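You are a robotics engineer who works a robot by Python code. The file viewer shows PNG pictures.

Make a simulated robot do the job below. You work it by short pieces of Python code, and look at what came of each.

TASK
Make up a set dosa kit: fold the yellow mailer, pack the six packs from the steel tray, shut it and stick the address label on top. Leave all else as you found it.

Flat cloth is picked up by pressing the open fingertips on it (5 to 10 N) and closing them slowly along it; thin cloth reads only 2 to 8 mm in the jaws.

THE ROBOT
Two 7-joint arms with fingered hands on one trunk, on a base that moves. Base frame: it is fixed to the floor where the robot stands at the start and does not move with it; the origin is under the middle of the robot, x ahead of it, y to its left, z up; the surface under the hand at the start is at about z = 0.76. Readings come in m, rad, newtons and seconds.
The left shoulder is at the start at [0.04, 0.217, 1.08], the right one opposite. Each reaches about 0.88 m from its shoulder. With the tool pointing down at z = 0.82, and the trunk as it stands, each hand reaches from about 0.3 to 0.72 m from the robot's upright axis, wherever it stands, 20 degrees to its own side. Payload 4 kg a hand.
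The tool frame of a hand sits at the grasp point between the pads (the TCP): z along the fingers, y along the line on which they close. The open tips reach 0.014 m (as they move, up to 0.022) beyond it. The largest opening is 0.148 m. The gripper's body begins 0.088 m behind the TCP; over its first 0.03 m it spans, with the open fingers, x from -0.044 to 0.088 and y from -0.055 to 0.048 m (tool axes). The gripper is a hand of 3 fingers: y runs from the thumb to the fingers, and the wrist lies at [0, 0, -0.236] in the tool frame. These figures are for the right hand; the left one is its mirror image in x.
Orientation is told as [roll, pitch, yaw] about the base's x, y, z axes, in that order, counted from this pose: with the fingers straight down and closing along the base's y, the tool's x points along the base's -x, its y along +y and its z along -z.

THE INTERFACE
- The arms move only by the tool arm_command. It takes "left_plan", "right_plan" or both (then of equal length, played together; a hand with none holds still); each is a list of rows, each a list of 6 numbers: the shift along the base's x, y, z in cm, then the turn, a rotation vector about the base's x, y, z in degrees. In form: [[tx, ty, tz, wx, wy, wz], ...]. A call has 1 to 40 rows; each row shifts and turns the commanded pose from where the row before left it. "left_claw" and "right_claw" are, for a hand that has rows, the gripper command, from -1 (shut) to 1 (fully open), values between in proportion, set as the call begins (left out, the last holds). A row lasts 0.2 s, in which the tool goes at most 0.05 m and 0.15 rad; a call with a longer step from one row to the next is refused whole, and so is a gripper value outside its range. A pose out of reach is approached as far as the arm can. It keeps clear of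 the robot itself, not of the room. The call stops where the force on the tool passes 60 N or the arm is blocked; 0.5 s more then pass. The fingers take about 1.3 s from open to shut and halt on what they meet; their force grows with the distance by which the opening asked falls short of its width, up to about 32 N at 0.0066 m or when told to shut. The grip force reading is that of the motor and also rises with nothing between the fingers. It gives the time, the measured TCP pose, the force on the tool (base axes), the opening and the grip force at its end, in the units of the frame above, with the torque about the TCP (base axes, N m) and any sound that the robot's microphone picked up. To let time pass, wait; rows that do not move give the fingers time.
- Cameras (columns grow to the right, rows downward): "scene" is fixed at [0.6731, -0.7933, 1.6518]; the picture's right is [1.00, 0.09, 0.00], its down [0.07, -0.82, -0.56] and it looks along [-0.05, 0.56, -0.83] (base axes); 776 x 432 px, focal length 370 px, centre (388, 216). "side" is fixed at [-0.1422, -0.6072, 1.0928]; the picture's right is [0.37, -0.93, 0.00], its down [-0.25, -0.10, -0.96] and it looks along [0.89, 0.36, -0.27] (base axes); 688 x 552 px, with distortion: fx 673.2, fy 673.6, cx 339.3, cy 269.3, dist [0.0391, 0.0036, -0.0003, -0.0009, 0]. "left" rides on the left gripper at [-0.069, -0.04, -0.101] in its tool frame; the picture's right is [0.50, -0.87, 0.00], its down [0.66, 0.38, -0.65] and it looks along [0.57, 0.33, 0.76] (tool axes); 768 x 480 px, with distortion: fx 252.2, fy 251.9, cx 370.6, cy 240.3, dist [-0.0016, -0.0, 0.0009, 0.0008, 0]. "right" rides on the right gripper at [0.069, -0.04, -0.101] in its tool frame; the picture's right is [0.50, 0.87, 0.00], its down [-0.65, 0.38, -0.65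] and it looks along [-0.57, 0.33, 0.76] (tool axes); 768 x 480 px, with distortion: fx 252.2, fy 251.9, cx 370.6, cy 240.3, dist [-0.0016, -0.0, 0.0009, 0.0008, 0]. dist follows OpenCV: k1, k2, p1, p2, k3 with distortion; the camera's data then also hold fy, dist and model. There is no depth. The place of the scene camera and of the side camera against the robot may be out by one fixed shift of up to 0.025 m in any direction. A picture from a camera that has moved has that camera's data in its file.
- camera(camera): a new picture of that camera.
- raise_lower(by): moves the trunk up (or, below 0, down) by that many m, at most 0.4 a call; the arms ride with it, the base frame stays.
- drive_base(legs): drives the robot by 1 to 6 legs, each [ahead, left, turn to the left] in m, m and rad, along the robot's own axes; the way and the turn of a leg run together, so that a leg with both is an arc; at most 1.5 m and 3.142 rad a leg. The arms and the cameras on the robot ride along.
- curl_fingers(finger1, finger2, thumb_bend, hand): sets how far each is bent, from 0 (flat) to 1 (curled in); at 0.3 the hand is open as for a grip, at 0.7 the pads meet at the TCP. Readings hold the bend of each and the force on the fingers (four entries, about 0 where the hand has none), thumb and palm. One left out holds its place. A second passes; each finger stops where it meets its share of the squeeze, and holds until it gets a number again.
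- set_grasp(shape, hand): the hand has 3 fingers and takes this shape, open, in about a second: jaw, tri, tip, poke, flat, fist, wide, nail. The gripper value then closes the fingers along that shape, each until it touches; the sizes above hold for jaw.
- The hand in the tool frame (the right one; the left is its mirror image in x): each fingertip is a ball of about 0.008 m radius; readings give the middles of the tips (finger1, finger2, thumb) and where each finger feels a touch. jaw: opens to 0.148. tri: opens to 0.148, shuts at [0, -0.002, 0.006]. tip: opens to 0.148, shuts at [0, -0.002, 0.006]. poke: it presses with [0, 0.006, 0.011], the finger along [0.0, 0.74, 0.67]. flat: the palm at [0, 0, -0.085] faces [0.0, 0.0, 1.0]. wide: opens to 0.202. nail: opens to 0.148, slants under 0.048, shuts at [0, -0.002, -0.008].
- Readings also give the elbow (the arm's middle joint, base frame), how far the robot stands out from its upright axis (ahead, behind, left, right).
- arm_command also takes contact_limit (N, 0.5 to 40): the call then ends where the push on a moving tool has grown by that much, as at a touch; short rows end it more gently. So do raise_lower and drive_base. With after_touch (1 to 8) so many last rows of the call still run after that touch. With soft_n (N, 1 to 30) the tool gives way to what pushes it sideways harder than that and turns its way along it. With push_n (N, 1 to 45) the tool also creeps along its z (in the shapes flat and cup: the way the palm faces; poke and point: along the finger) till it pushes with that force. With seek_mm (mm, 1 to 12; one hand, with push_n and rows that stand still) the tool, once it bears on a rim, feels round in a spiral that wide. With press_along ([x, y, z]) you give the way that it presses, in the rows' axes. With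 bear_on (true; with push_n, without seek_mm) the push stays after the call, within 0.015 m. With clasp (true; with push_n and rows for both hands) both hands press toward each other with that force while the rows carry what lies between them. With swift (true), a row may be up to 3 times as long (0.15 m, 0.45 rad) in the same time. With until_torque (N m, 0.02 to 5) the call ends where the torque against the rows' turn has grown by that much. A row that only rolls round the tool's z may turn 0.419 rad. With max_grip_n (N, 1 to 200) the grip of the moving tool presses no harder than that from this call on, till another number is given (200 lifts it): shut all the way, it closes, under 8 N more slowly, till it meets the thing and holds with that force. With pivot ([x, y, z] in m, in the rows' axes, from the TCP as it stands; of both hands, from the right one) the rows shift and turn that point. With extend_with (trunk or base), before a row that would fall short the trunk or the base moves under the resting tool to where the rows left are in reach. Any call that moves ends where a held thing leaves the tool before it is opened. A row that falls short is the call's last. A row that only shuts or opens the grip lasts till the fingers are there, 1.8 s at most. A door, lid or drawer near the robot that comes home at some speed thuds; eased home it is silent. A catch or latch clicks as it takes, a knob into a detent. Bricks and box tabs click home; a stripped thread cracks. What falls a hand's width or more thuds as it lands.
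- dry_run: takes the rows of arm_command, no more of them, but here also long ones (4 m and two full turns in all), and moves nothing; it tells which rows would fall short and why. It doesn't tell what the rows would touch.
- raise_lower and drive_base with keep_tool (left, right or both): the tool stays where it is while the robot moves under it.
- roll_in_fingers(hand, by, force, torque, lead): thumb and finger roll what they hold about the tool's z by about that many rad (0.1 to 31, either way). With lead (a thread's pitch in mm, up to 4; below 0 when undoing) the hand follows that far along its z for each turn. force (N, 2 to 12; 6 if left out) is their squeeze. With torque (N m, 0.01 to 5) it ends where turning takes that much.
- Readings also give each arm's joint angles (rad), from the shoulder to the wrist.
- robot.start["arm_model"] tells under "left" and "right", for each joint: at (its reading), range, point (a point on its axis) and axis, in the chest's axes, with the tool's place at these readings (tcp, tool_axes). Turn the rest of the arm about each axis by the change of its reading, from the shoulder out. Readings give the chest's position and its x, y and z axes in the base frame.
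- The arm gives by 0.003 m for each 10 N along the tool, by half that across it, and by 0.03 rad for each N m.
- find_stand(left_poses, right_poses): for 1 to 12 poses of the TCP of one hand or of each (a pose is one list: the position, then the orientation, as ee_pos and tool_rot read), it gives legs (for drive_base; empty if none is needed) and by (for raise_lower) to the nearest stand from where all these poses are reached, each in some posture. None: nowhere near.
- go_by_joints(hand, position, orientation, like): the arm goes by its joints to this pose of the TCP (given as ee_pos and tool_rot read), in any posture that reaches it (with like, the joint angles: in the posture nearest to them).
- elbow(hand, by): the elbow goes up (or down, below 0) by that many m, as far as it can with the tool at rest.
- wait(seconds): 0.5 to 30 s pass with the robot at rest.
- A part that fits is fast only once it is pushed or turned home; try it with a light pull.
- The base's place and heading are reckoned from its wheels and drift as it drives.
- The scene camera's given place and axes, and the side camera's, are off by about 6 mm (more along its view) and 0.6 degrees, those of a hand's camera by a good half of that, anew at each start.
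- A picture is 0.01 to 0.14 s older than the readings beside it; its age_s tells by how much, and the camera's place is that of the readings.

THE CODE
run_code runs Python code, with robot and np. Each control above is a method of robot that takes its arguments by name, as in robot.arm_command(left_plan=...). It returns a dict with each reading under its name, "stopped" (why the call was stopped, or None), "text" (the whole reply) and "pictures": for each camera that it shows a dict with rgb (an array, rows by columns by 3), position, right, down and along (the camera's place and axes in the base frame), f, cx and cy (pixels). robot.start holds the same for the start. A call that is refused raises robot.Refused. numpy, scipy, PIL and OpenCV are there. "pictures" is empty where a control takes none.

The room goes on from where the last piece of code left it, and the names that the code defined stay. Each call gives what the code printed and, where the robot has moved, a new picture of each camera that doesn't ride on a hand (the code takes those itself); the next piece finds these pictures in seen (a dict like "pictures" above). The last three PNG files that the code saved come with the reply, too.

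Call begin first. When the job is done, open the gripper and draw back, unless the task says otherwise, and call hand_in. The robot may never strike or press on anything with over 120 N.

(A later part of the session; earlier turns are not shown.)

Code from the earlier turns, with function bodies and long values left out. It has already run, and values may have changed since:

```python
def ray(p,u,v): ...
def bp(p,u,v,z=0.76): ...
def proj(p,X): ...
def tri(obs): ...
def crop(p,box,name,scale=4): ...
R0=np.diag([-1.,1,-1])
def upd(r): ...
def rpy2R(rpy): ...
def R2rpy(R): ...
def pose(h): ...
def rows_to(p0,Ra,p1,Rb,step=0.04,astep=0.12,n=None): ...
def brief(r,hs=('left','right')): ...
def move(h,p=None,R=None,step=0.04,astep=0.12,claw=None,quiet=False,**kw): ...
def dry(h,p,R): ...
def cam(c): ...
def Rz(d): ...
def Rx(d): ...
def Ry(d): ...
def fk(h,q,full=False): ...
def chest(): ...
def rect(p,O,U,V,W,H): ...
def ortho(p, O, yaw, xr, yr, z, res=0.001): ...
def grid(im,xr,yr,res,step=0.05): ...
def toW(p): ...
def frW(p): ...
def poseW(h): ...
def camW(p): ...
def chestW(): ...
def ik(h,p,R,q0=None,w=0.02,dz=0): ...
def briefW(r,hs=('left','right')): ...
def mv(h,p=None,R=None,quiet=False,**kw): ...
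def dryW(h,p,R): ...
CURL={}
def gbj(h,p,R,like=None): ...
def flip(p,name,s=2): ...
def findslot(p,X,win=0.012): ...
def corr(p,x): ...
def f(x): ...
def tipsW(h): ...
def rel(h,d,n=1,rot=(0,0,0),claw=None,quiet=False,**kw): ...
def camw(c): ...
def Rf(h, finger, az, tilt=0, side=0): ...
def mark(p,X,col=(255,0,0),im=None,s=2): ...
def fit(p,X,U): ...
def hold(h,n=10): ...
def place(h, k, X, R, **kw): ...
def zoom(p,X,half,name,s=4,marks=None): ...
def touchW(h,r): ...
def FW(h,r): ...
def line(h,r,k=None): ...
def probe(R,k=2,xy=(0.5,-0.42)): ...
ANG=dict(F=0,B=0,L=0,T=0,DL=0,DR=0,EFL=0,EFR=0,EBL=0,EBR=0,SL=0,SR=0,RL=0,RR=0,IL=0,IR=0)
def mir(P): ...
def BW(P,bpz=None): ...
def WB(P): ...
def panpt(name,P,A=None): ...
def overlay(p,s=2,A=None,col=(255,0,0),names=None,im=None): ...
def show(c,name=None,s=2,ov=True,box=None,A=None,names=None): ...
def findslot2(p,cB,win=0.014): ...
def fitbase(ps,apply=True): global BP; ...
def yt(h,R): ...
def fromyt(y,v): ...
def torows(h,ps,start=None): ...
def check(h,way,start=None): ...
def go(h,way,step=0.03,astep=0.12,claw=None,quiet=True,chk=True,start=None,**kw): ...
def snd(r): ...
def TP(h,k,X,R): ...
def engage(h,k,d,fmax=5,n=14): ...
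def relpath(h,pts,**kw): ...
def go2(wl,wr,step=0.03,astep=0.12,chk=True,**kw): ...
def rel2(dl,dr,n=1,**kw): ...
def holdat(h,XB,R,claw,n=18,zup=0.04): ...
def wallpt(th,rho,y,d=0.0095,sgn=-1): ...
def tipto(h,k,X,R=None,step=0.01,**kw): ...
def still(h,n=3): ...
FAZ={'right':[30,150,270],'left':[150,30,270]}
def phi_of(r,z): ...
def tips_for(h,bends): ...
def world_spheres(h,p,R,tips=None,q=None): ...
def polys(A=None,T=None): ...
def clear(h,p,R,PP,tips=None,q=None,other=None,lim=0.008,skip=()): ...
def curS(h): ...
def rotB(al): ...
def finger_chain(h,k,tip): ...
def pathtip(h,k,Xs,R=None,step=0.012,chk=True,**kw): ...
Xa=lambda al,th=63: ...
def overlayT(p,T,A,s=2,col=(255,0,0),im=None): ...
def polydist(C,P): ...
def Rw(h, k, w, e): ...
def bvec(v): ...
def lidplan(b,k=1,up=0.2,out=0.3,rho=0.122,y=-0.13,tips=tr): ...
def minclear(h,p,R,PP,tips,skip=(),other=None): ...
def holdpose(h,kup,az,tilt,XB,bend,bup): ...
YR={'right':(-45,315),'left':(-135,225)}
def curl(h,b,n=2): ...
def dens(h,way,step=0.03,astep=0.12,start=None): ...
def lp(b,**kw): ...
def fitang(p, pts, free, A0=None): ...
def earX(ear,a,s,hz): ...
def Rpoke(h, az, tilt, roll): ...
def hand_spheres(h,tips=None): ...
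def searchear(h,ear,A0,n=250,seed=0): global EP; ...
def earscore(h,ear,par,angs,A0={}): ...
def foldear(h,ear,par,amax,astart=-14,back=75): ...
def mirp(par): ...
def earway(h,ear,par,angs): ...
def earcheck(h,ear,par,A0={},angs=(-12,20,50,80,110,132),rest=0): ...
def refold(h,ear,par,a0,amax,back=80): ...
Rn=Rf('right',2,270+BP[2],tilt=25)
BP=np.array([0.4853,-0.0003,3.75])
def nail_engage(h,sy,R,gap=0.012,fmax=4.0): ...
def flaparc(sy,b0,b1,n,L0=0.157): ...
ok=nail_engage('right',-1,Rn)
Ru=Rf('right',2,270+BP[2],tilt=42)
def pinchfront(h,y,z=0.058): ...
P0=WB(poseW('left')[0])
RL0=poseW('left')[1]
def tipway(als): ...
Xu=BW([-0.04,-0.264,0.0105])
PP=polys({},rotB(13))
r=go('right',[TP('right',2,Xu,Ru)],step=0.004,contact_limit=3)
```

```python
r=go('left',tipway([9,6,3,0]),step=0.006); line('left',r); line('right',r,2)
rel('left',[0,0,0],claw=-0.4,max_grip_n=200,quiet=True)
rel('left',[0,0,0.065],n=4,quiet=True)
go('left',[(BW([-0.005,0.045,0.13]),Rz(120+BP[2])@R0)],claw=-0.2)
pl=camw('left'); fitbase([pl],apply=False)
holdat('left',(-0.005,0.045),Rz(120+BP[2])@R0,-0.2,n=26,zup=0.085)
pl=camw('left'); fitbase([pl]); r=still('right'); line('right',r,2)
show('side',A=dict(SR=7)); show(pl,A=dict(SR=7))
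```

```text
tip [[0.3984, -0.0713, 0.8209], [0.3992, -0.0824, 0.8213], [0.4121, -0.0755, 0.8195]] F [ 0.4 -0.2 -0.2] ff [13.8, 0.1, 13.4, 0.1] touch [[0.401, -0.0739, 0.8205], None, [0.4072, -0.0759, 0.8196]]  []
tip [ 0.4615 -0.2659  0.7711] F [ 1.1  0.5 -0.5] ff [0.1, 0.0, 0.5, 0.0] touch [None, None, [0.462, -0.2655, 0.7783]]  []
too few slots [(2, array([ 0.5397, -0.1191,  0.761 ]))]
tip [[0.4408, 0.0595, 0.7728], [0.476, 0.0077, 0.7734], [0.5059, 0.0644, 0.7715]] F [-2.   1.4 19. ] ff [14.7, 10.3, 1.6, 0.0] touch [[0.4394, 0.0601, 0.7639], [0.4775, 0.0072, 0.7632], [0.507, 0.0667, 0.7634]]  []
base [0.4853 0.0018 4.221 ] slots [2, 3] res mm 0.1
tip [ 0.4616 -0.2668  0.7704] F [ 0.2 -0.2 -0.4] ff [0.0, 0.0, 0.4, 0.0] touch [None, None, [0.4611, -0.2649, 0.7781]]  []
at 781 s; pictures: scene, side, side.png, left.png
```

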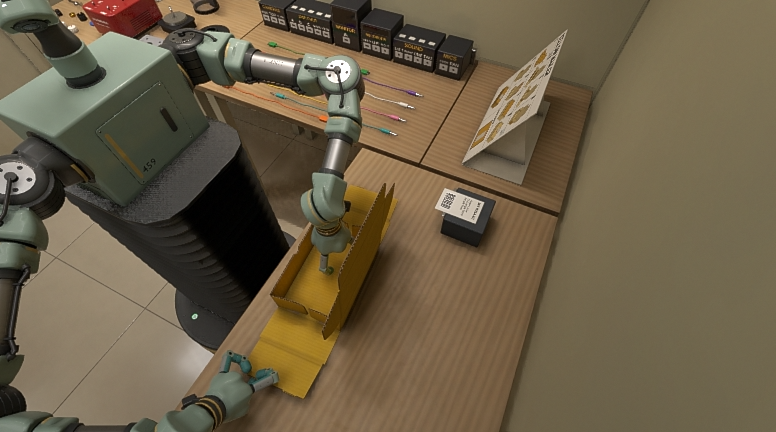

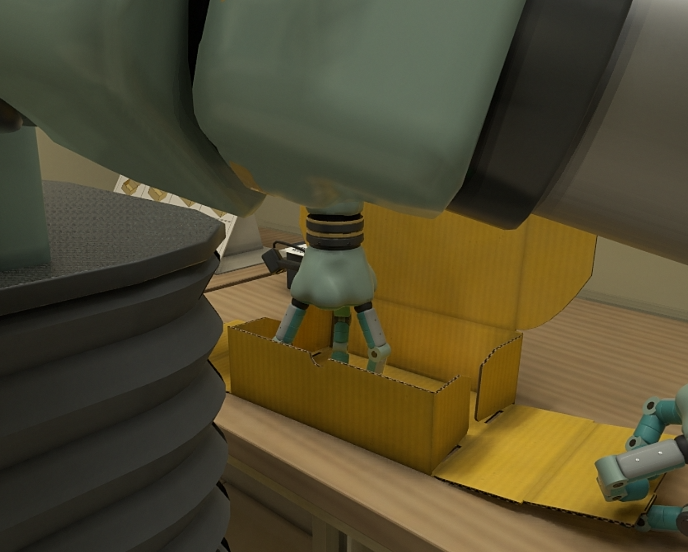

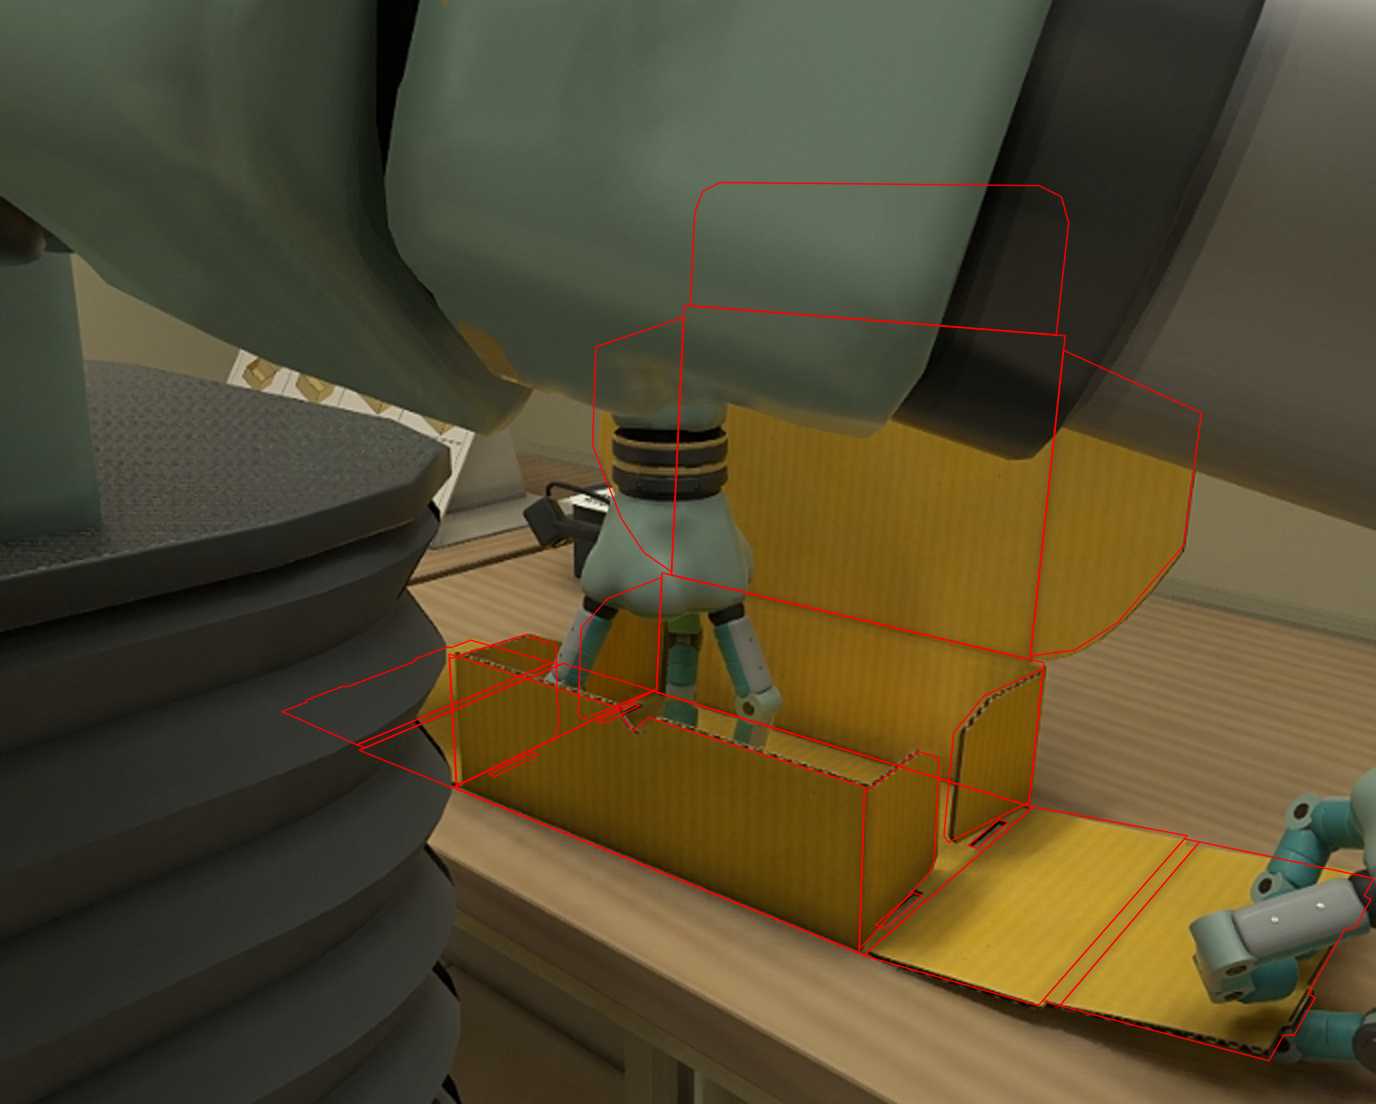

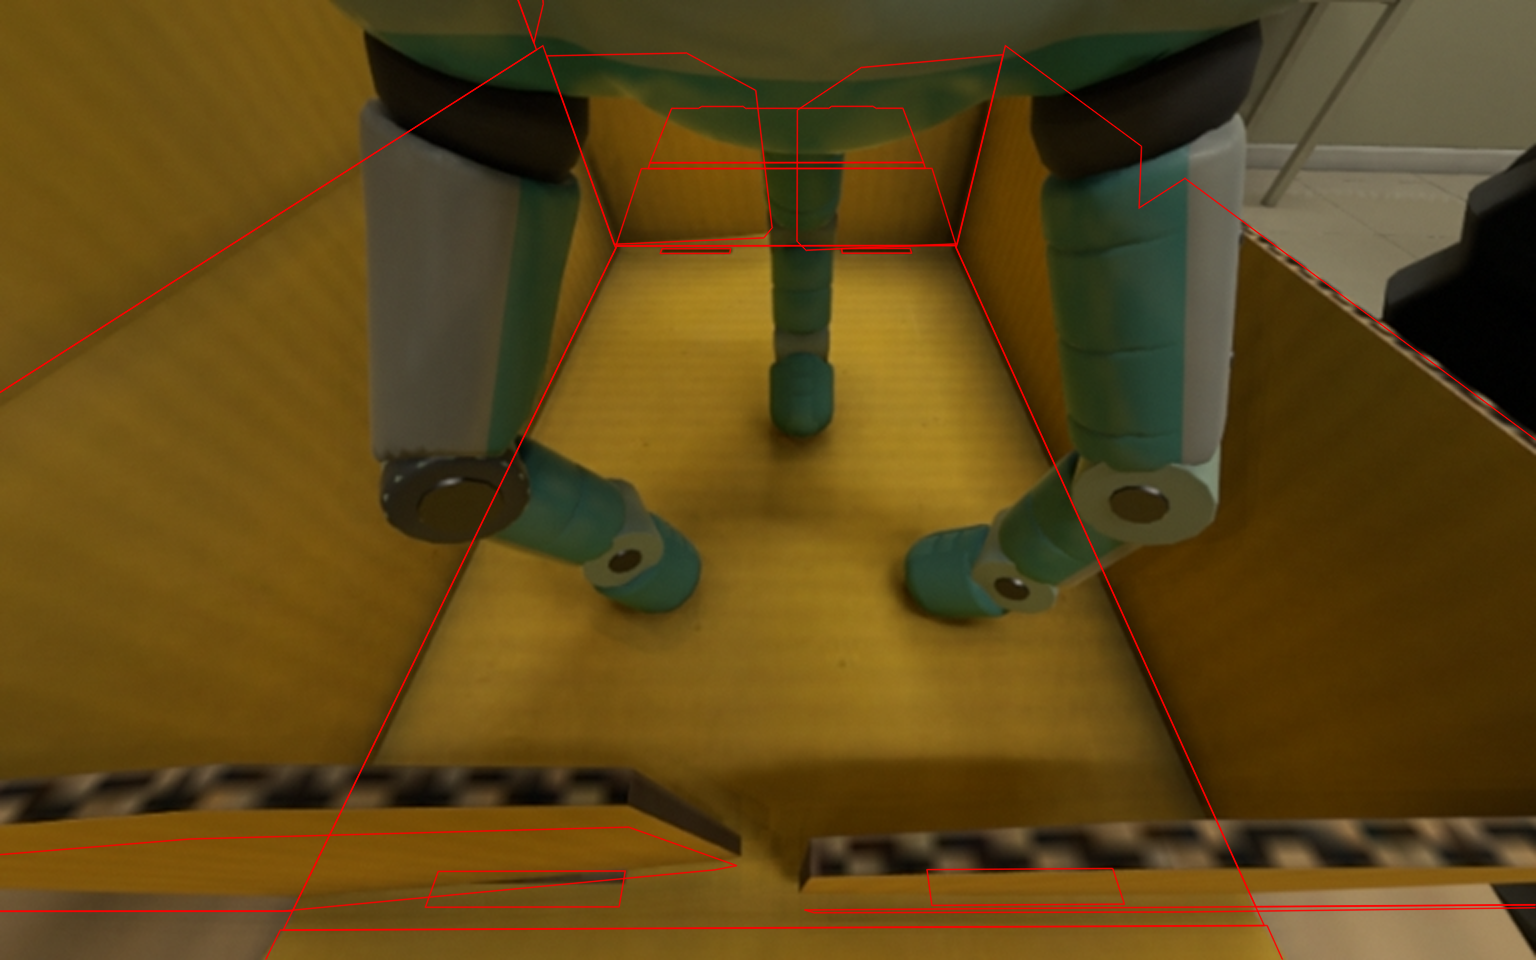

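```python
import inspect
print(CURL,FAZ,YR)
show('scene','s.png',s=4,box=(200,150,550,432)); show('side','sd.png',s=2); show('right','r.png',s=2)
```

```text
{0: [0.0971, 0.0564, -0.013], 0.15: [0.0862, 0.0509, -0.0036], 0.3: [0.0709, 0.04, 0.0051], 0.4: [0.0554, 0.0315, 0.0065], 0.5: [0.0392, 0.0234, 0.0051], 0.6: [0.0237, 0.0128, 0.0055], 0.7: [0.0069, 0.0039, 0.0067], 0.85: [-0.0117, -0.0067, -0.0159], 1.0: [-0.0175, -0.0093, -0.0452]} {'right': [30, 150, 270], 'left': [150, 30, 270]} {'right': (-45, 315), 'left': (-135, 225)}
at 781 s; pictures: s.png, sd.png, r.png
```

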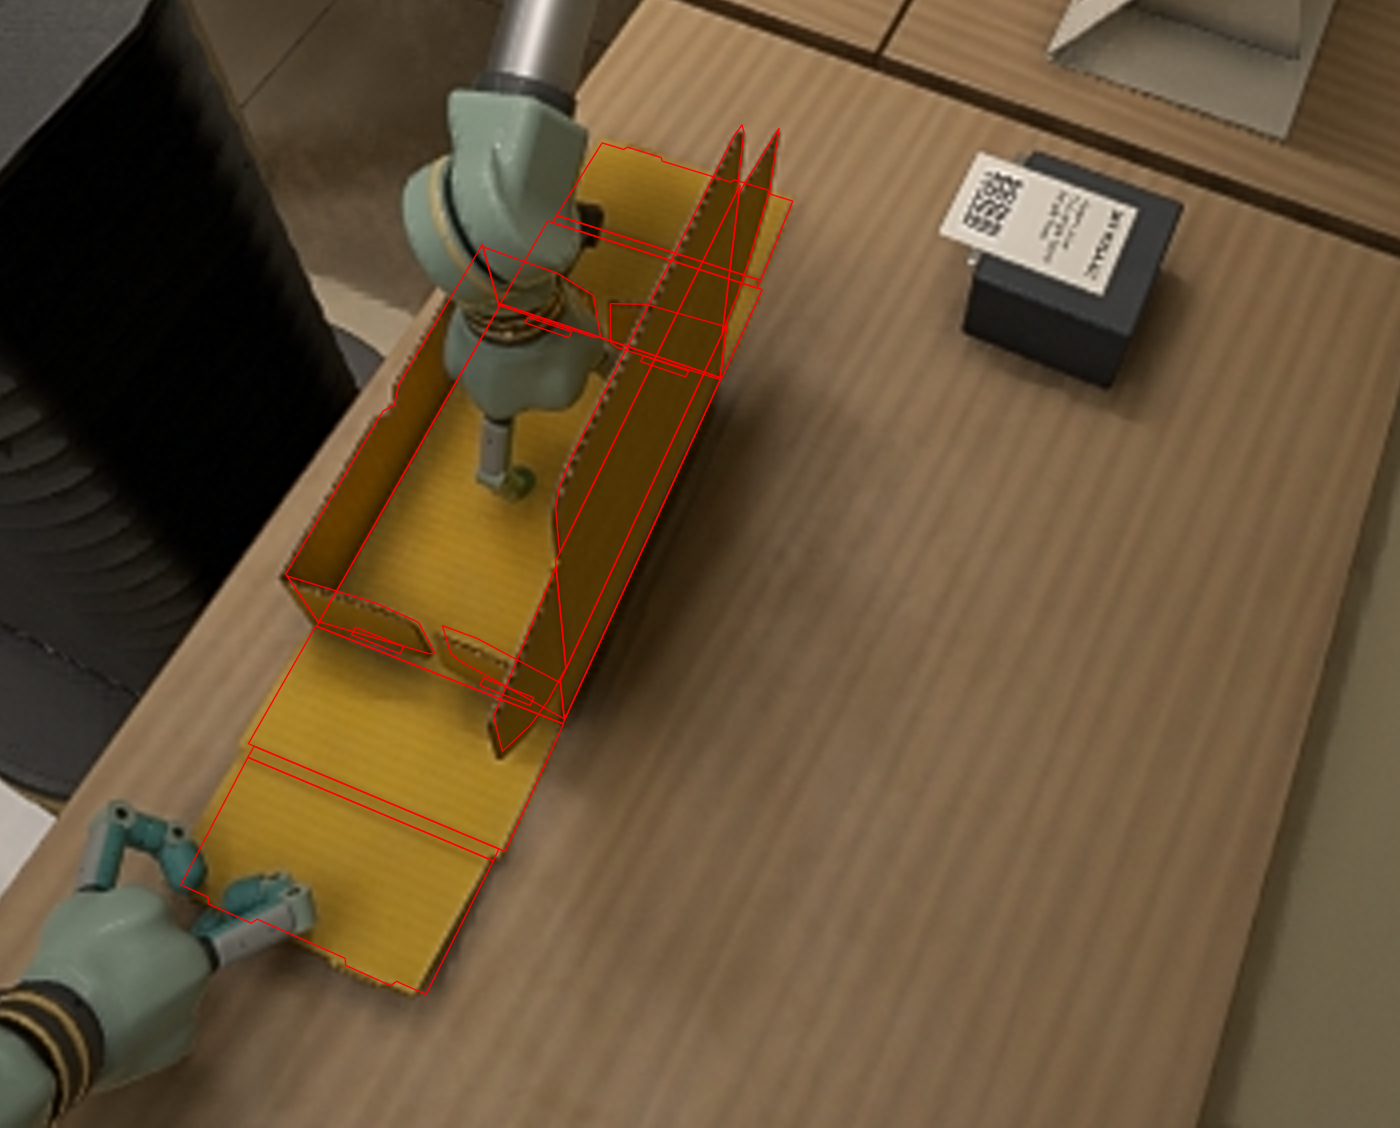

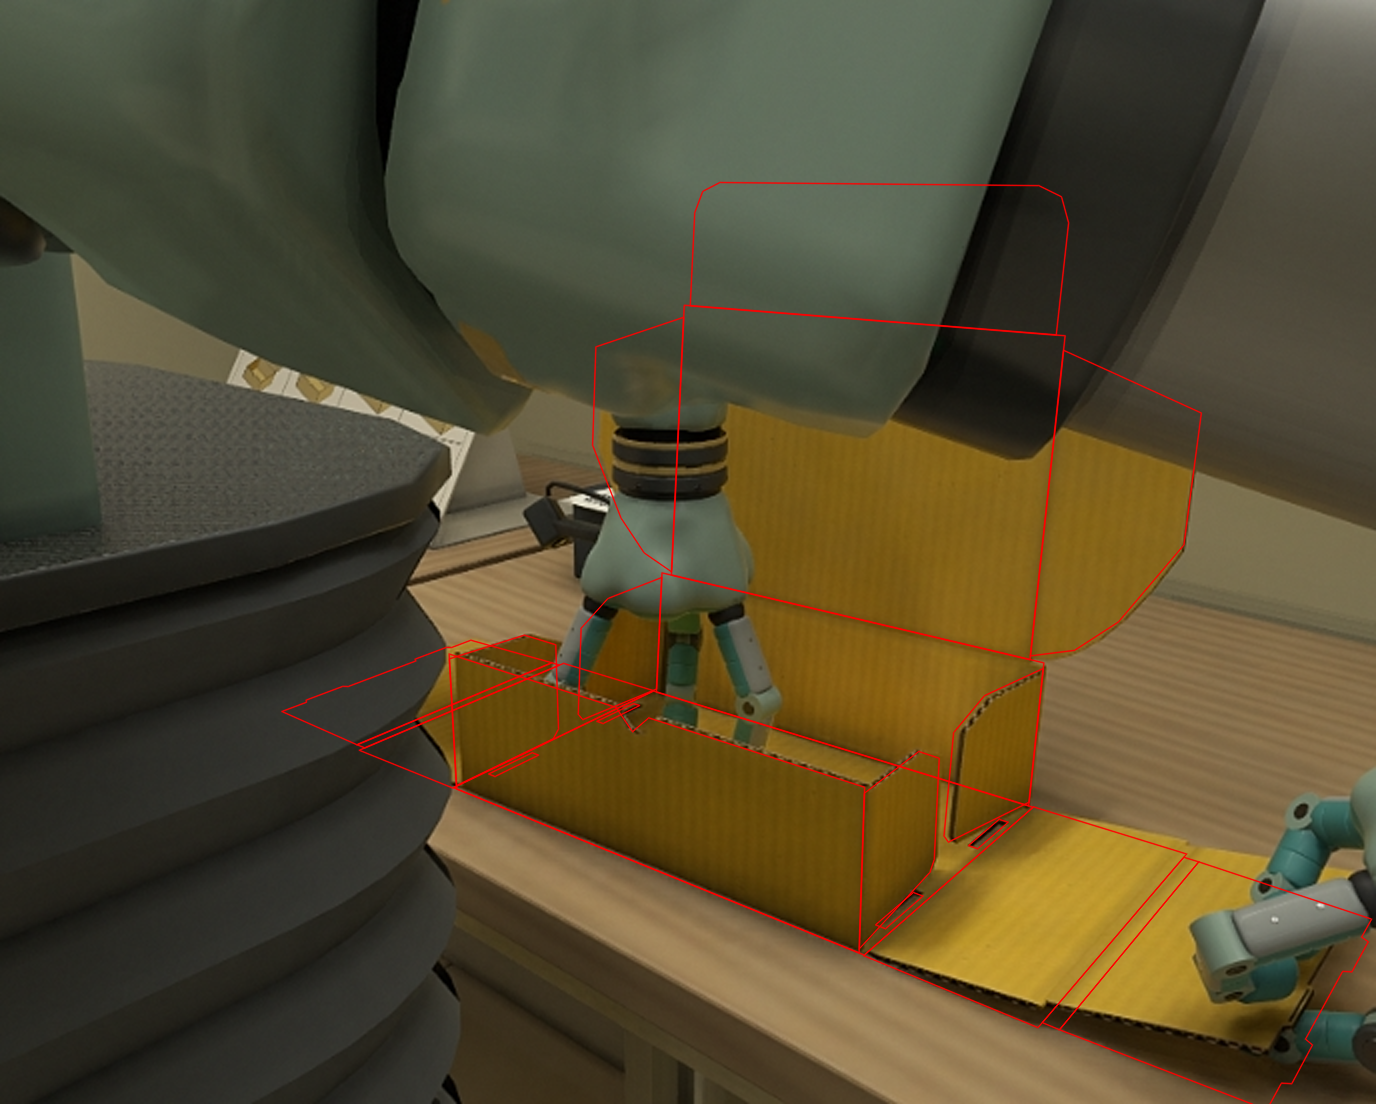

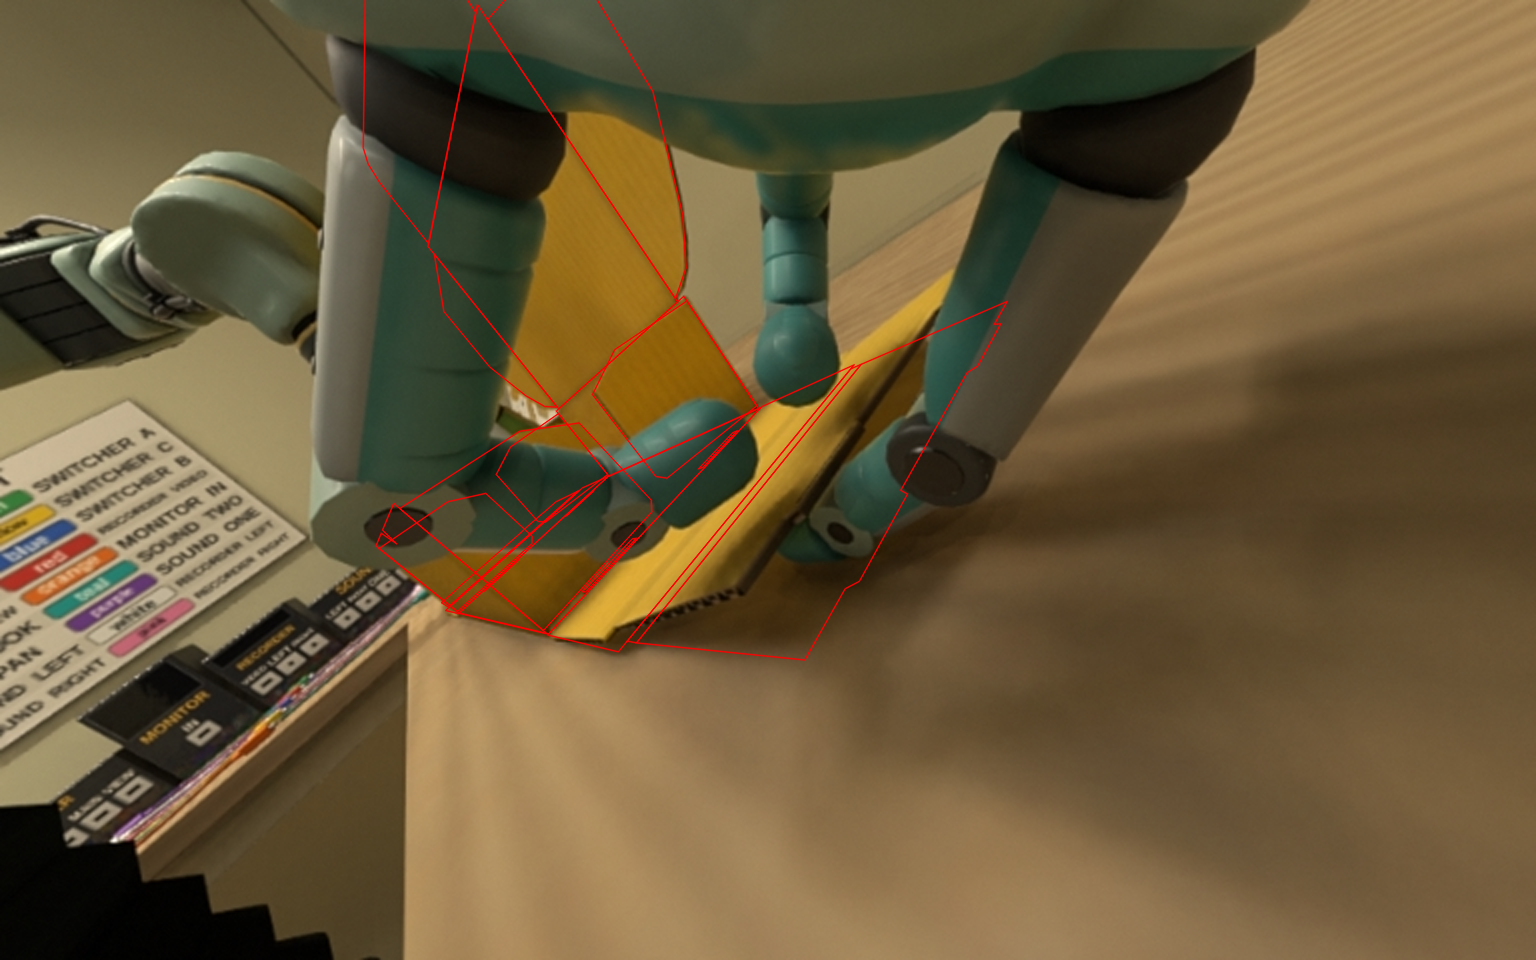

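```python
def UZ(s,x,u,z): return BW([x,s*(0.1275-u),z])   # s=-1 right, +1 left
def toUZ(s,P): 
    b=WB(P); return np.array([b[...,0],0.1275-s*b[...,1],b[...,2]]).T
def arc(a,rho,off=0.0095):
    a=np.radians(a); return -rho*np.cos(a)-off*np.sin(a), rho*np.sin(a)-off*np.cos(a)
print(toUZ(-1,tipsW('right')))
for a in [10,20,30,45,60,75,90,100]:
    b=min(a*0.75,32)
    A={'SR':min(a-b/2,91),'RR':b/2,'IR':b/2}
    u,z=arc(a,0.138); p,R=TP('right',2,UZ(-1,-0.04,u,z),Ru)
    q,e1,e2=ik('right',p,R)
    print(a,round(u,3),round(z,3),round(e1,4),clear('right',p,R,polys(A),q=q,other=curS('left')))
way=[TP('right',2,UZ(-1,-0.04,*arc(a,0.138)),Ru) for a in [12,20,28,36]]
print(check('right',way))
```

```text
[[-0.0599 -0.1561  0.0453]
 [-0.0266 -0.1569  0.0439]
 [-0.0434 -0.1386  0.0094]]
10 -0.138 0.015 0.0 f2tip/IR -1, f2dist/IR 0, f2mid/IR 1, f2dist/table 7, f2tip/table 8
20 -0.133 0.038 0.0 f2tip/IR -3, f2dist/IR -1, f2mid/IR 6
30 -0.124 0.061 0.0 f2tip/IR -4, f2dist/IR -1, f0tip/IR 7, f0dist/IR 8
45 -0.104 0.091 0.0 f2tip/IR -5, f2dist/IR -1
60 -0.077 0.115 0.0 f2tip/IR -5, f2dist/IR 0
75 -0.045 0.131 0.0 f2tip/IR -5, f2dist/IR 0
90 -0.01 0.138 0.0 f2tip/IR -5, f2dist/IR 0
100 0.015 0.138 0.0 f2tip/IR -5, f2dist/IR -1
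every row is in reach
at 781 s; pictures: scene, side
```

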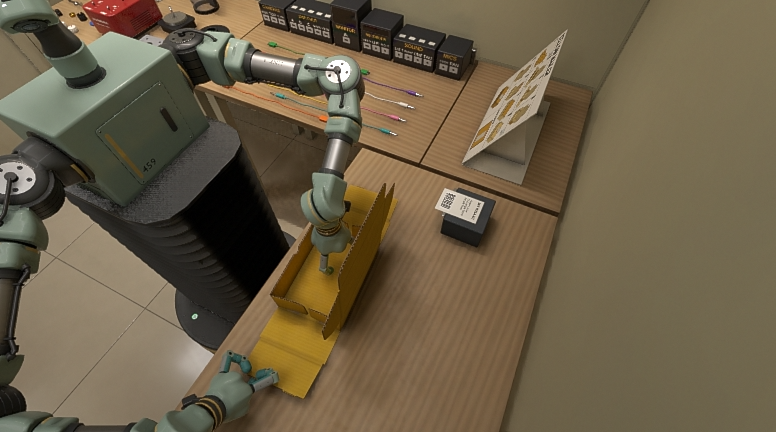

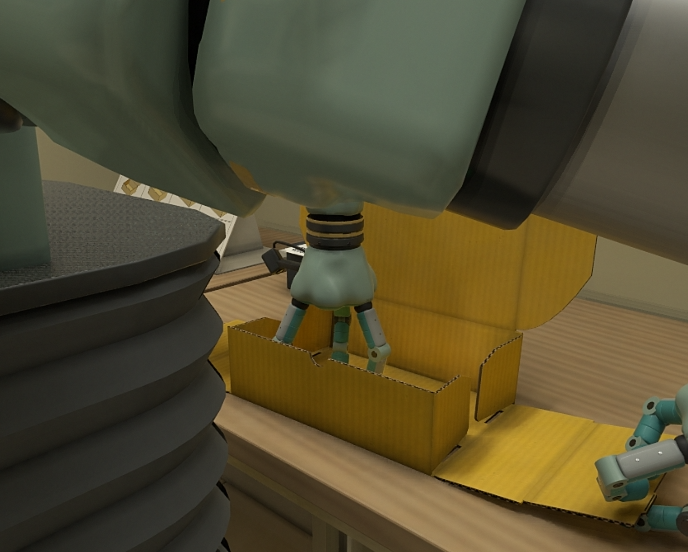

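```python
for a in [12,20,28,36,44,52]:
    r=tipto('right',2,UZ(-1,-0.042,*arc(a,0.138)),Ru,step=0.01)
    print(a,toUZ(-1,tipsW('right')[2]).round(4),FW('right',r).round(1),FW('left',r).round(1),r['stopped'])
    if r['stopped'] or np.linalg.norm(FW('right',r))>10: break
show('side','sd.png',s=2,A={'SR':38,'RR':14,'IR':14}); show('right','r.png',s=2,A={'SR':38,'RR':14,'IR':14})
```

```text
12 [-0.0412 -0.1363  0.0187] [-0.6  0.3 -0.2] [-0.7  2.3 25.8] None
20 [-0.0416 -0.1347  0.0377] [-0.2  0.3 -1.2] [-1.4  3.3 25.2] None
28 [-0.0425 -0.1256  0.058 ] [ 0.3 -0.6 -1.6] [-1.5  3.6 26.5] None
36 [-0.0411 -0.1167  0.0725] [ 0.3  0.2 -0.4] [-1.4  3.2 25.3] None
44 [-0.0428 -0.1073  0.0892] [ 0.6 -0.6 -0.9] [-1.1  3.4 25.4] None
52 [-0.042  -0.091   0.1035] [-1.3 -1.  -0.9] [-0.5  3.4 25.7] None
at 788 s; pictures: scene, side, sd.png, r.png
```

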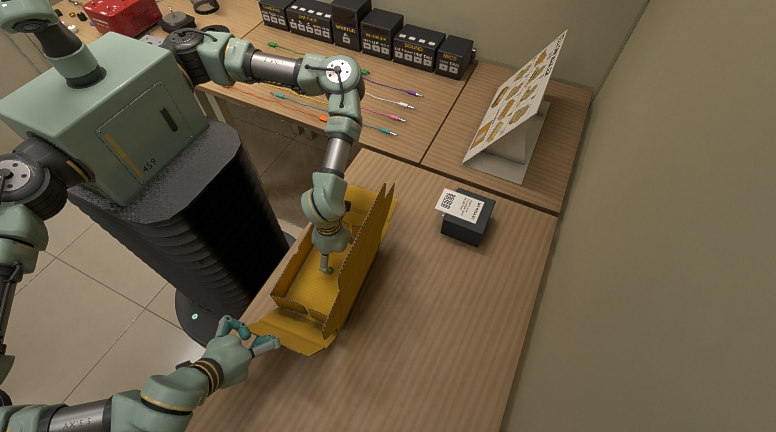

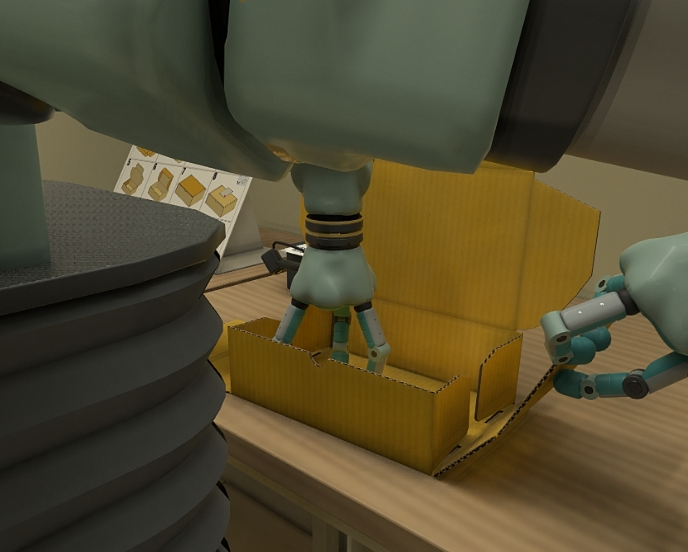

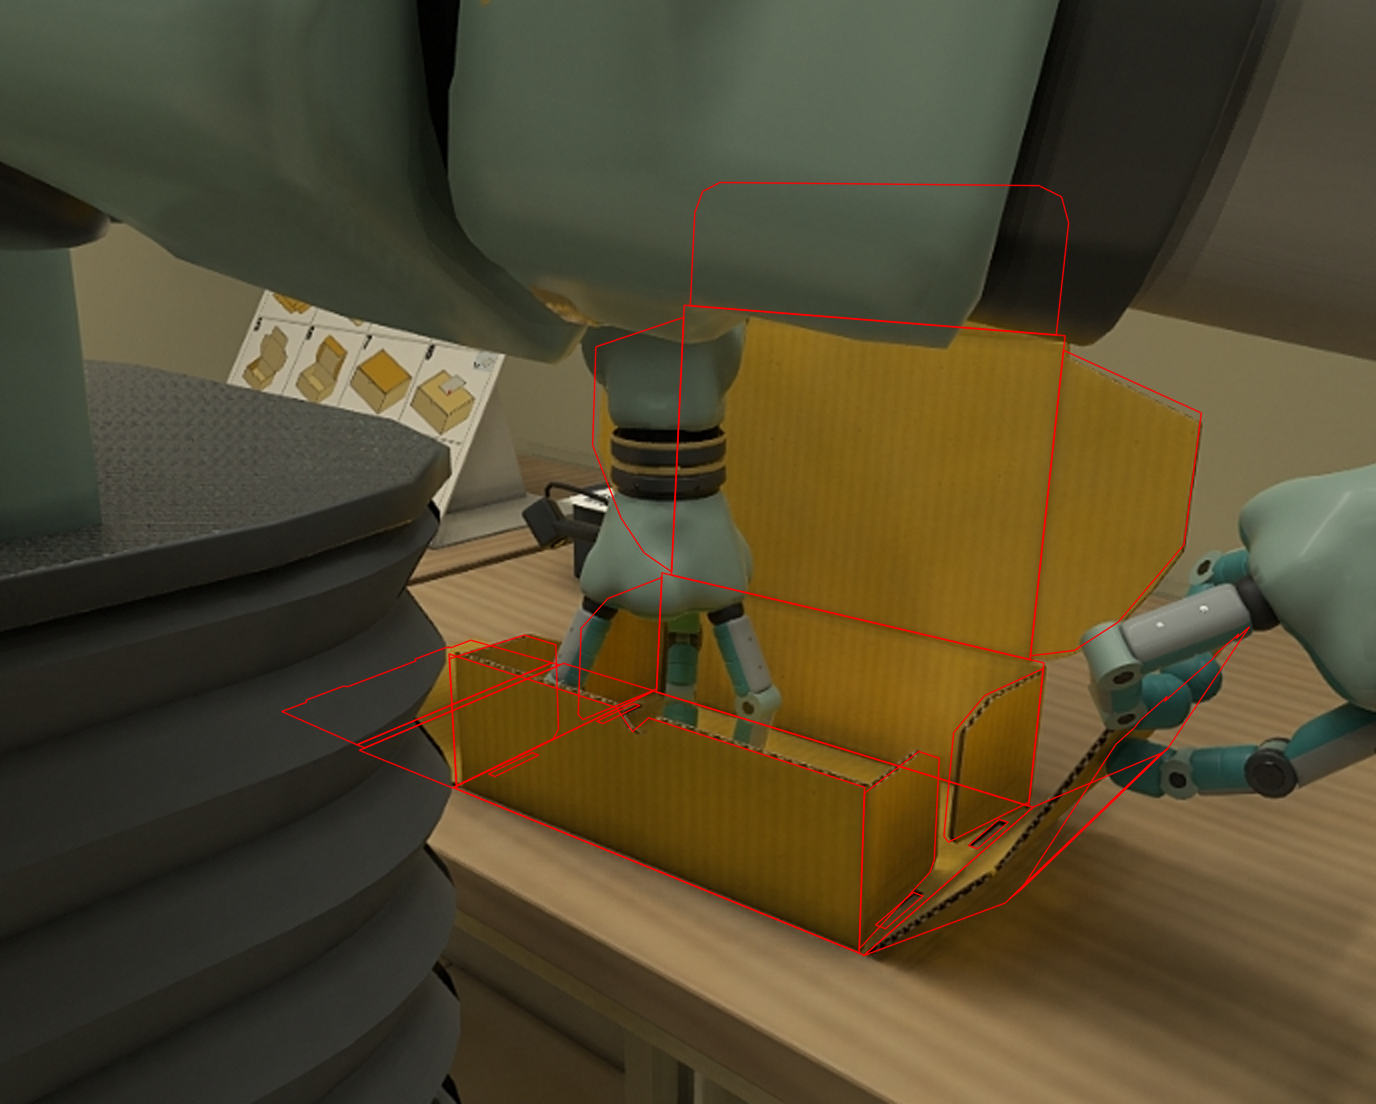

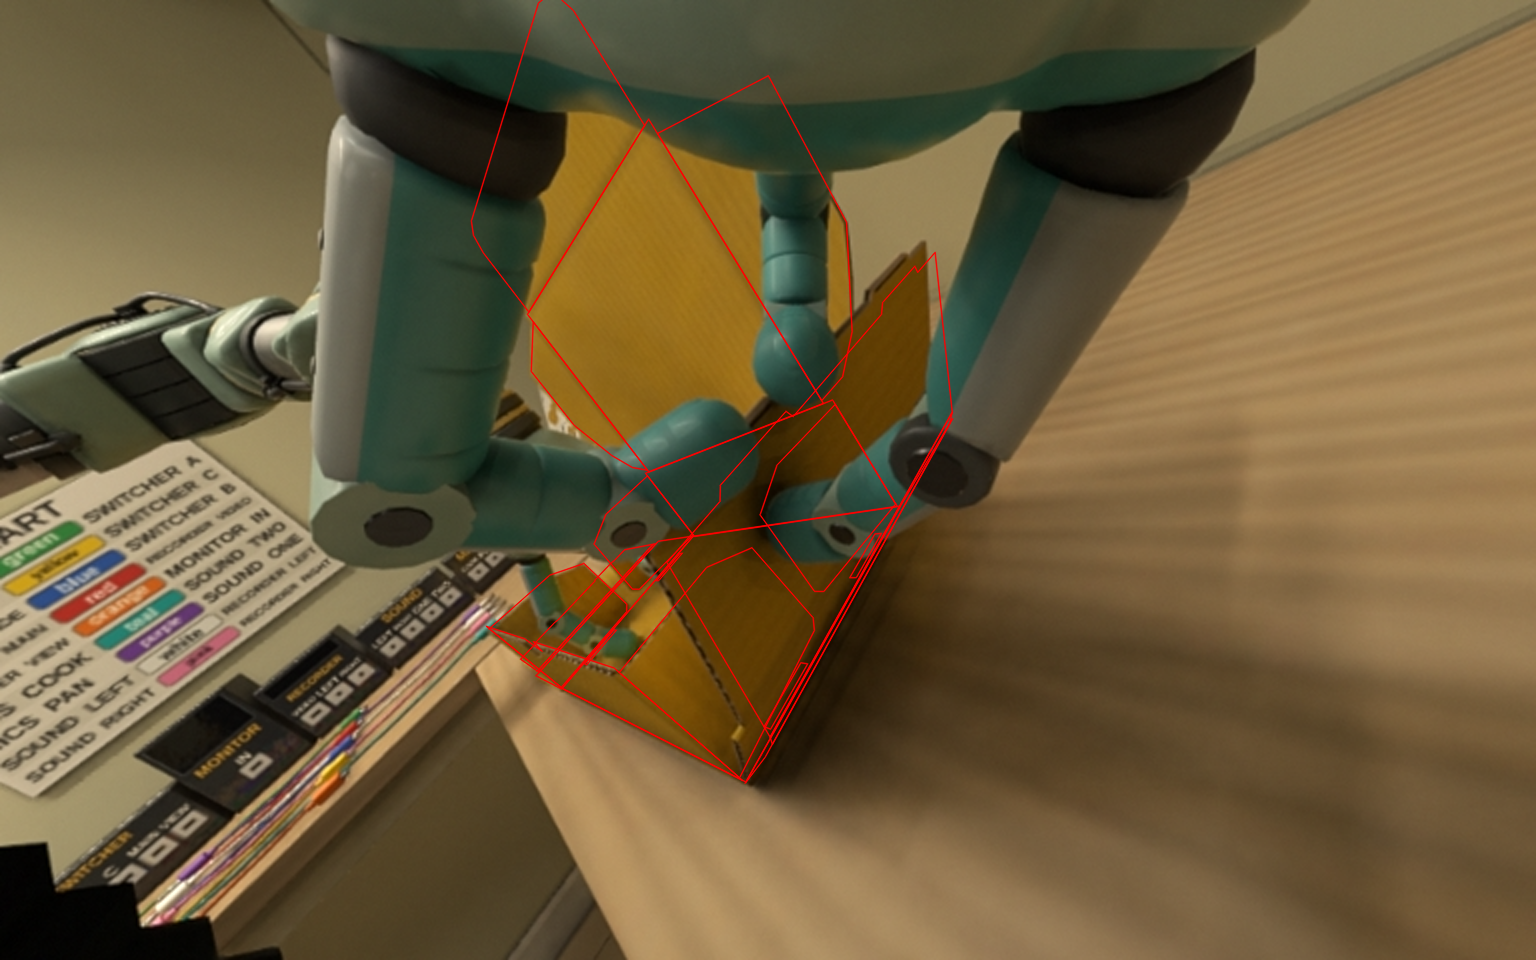

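```python
for a in [60,68,76,84,90,95]:
    r=tipto('right',2,UZ(-1,-0.042,*arc(a,0.138)),Ru,step=0.01)
    print(a,toUZ(-1,tipsW('right')[2]).round(4),FW('right',r).round(1),FW('left',r).round(1),r['stopped'])
    if r['stopped'] or np.linalg.norm(FW('right',r))>8: break
A={'SR':88,'RR':7,'IR':7}
show('side','sd.png',s=2,A=A); show('right','r.png',s=2,A=A); show('scene','s.png',s=4,box=(200,150,550,432),A=A)
```

```text
60 [-0.0423 -0.0775  0.1136] [ 1.  -1.1 -1.2] [-0.8  3.3 25.1] None
68 [-0.0416 -0.0601  0.1255] [ 0.5 -0.6 -1.2] [-1.   3.2 24.4] None
76 [-0.0407 -0.0439  0.1308] [-1.1 -1.3 -0.5] [-0.8  3.8 26.1] None
84 [-0.0443 -0.024   0.1376] [-0.6 -0.   0.4] [-0.4  2.3 25.7] None
90 [-0.0417 -0.0098  0.1364] [-0.5 -1.   0.1] [ 0.   1.7 26.4] None
95 [-0.0418  0.004   0.1374] [-0.8 -0.9  0.3] [ 0.2  1.  25. ] None
at 795 s; pictures: scene, side, sd.png, r.png, s.png
```

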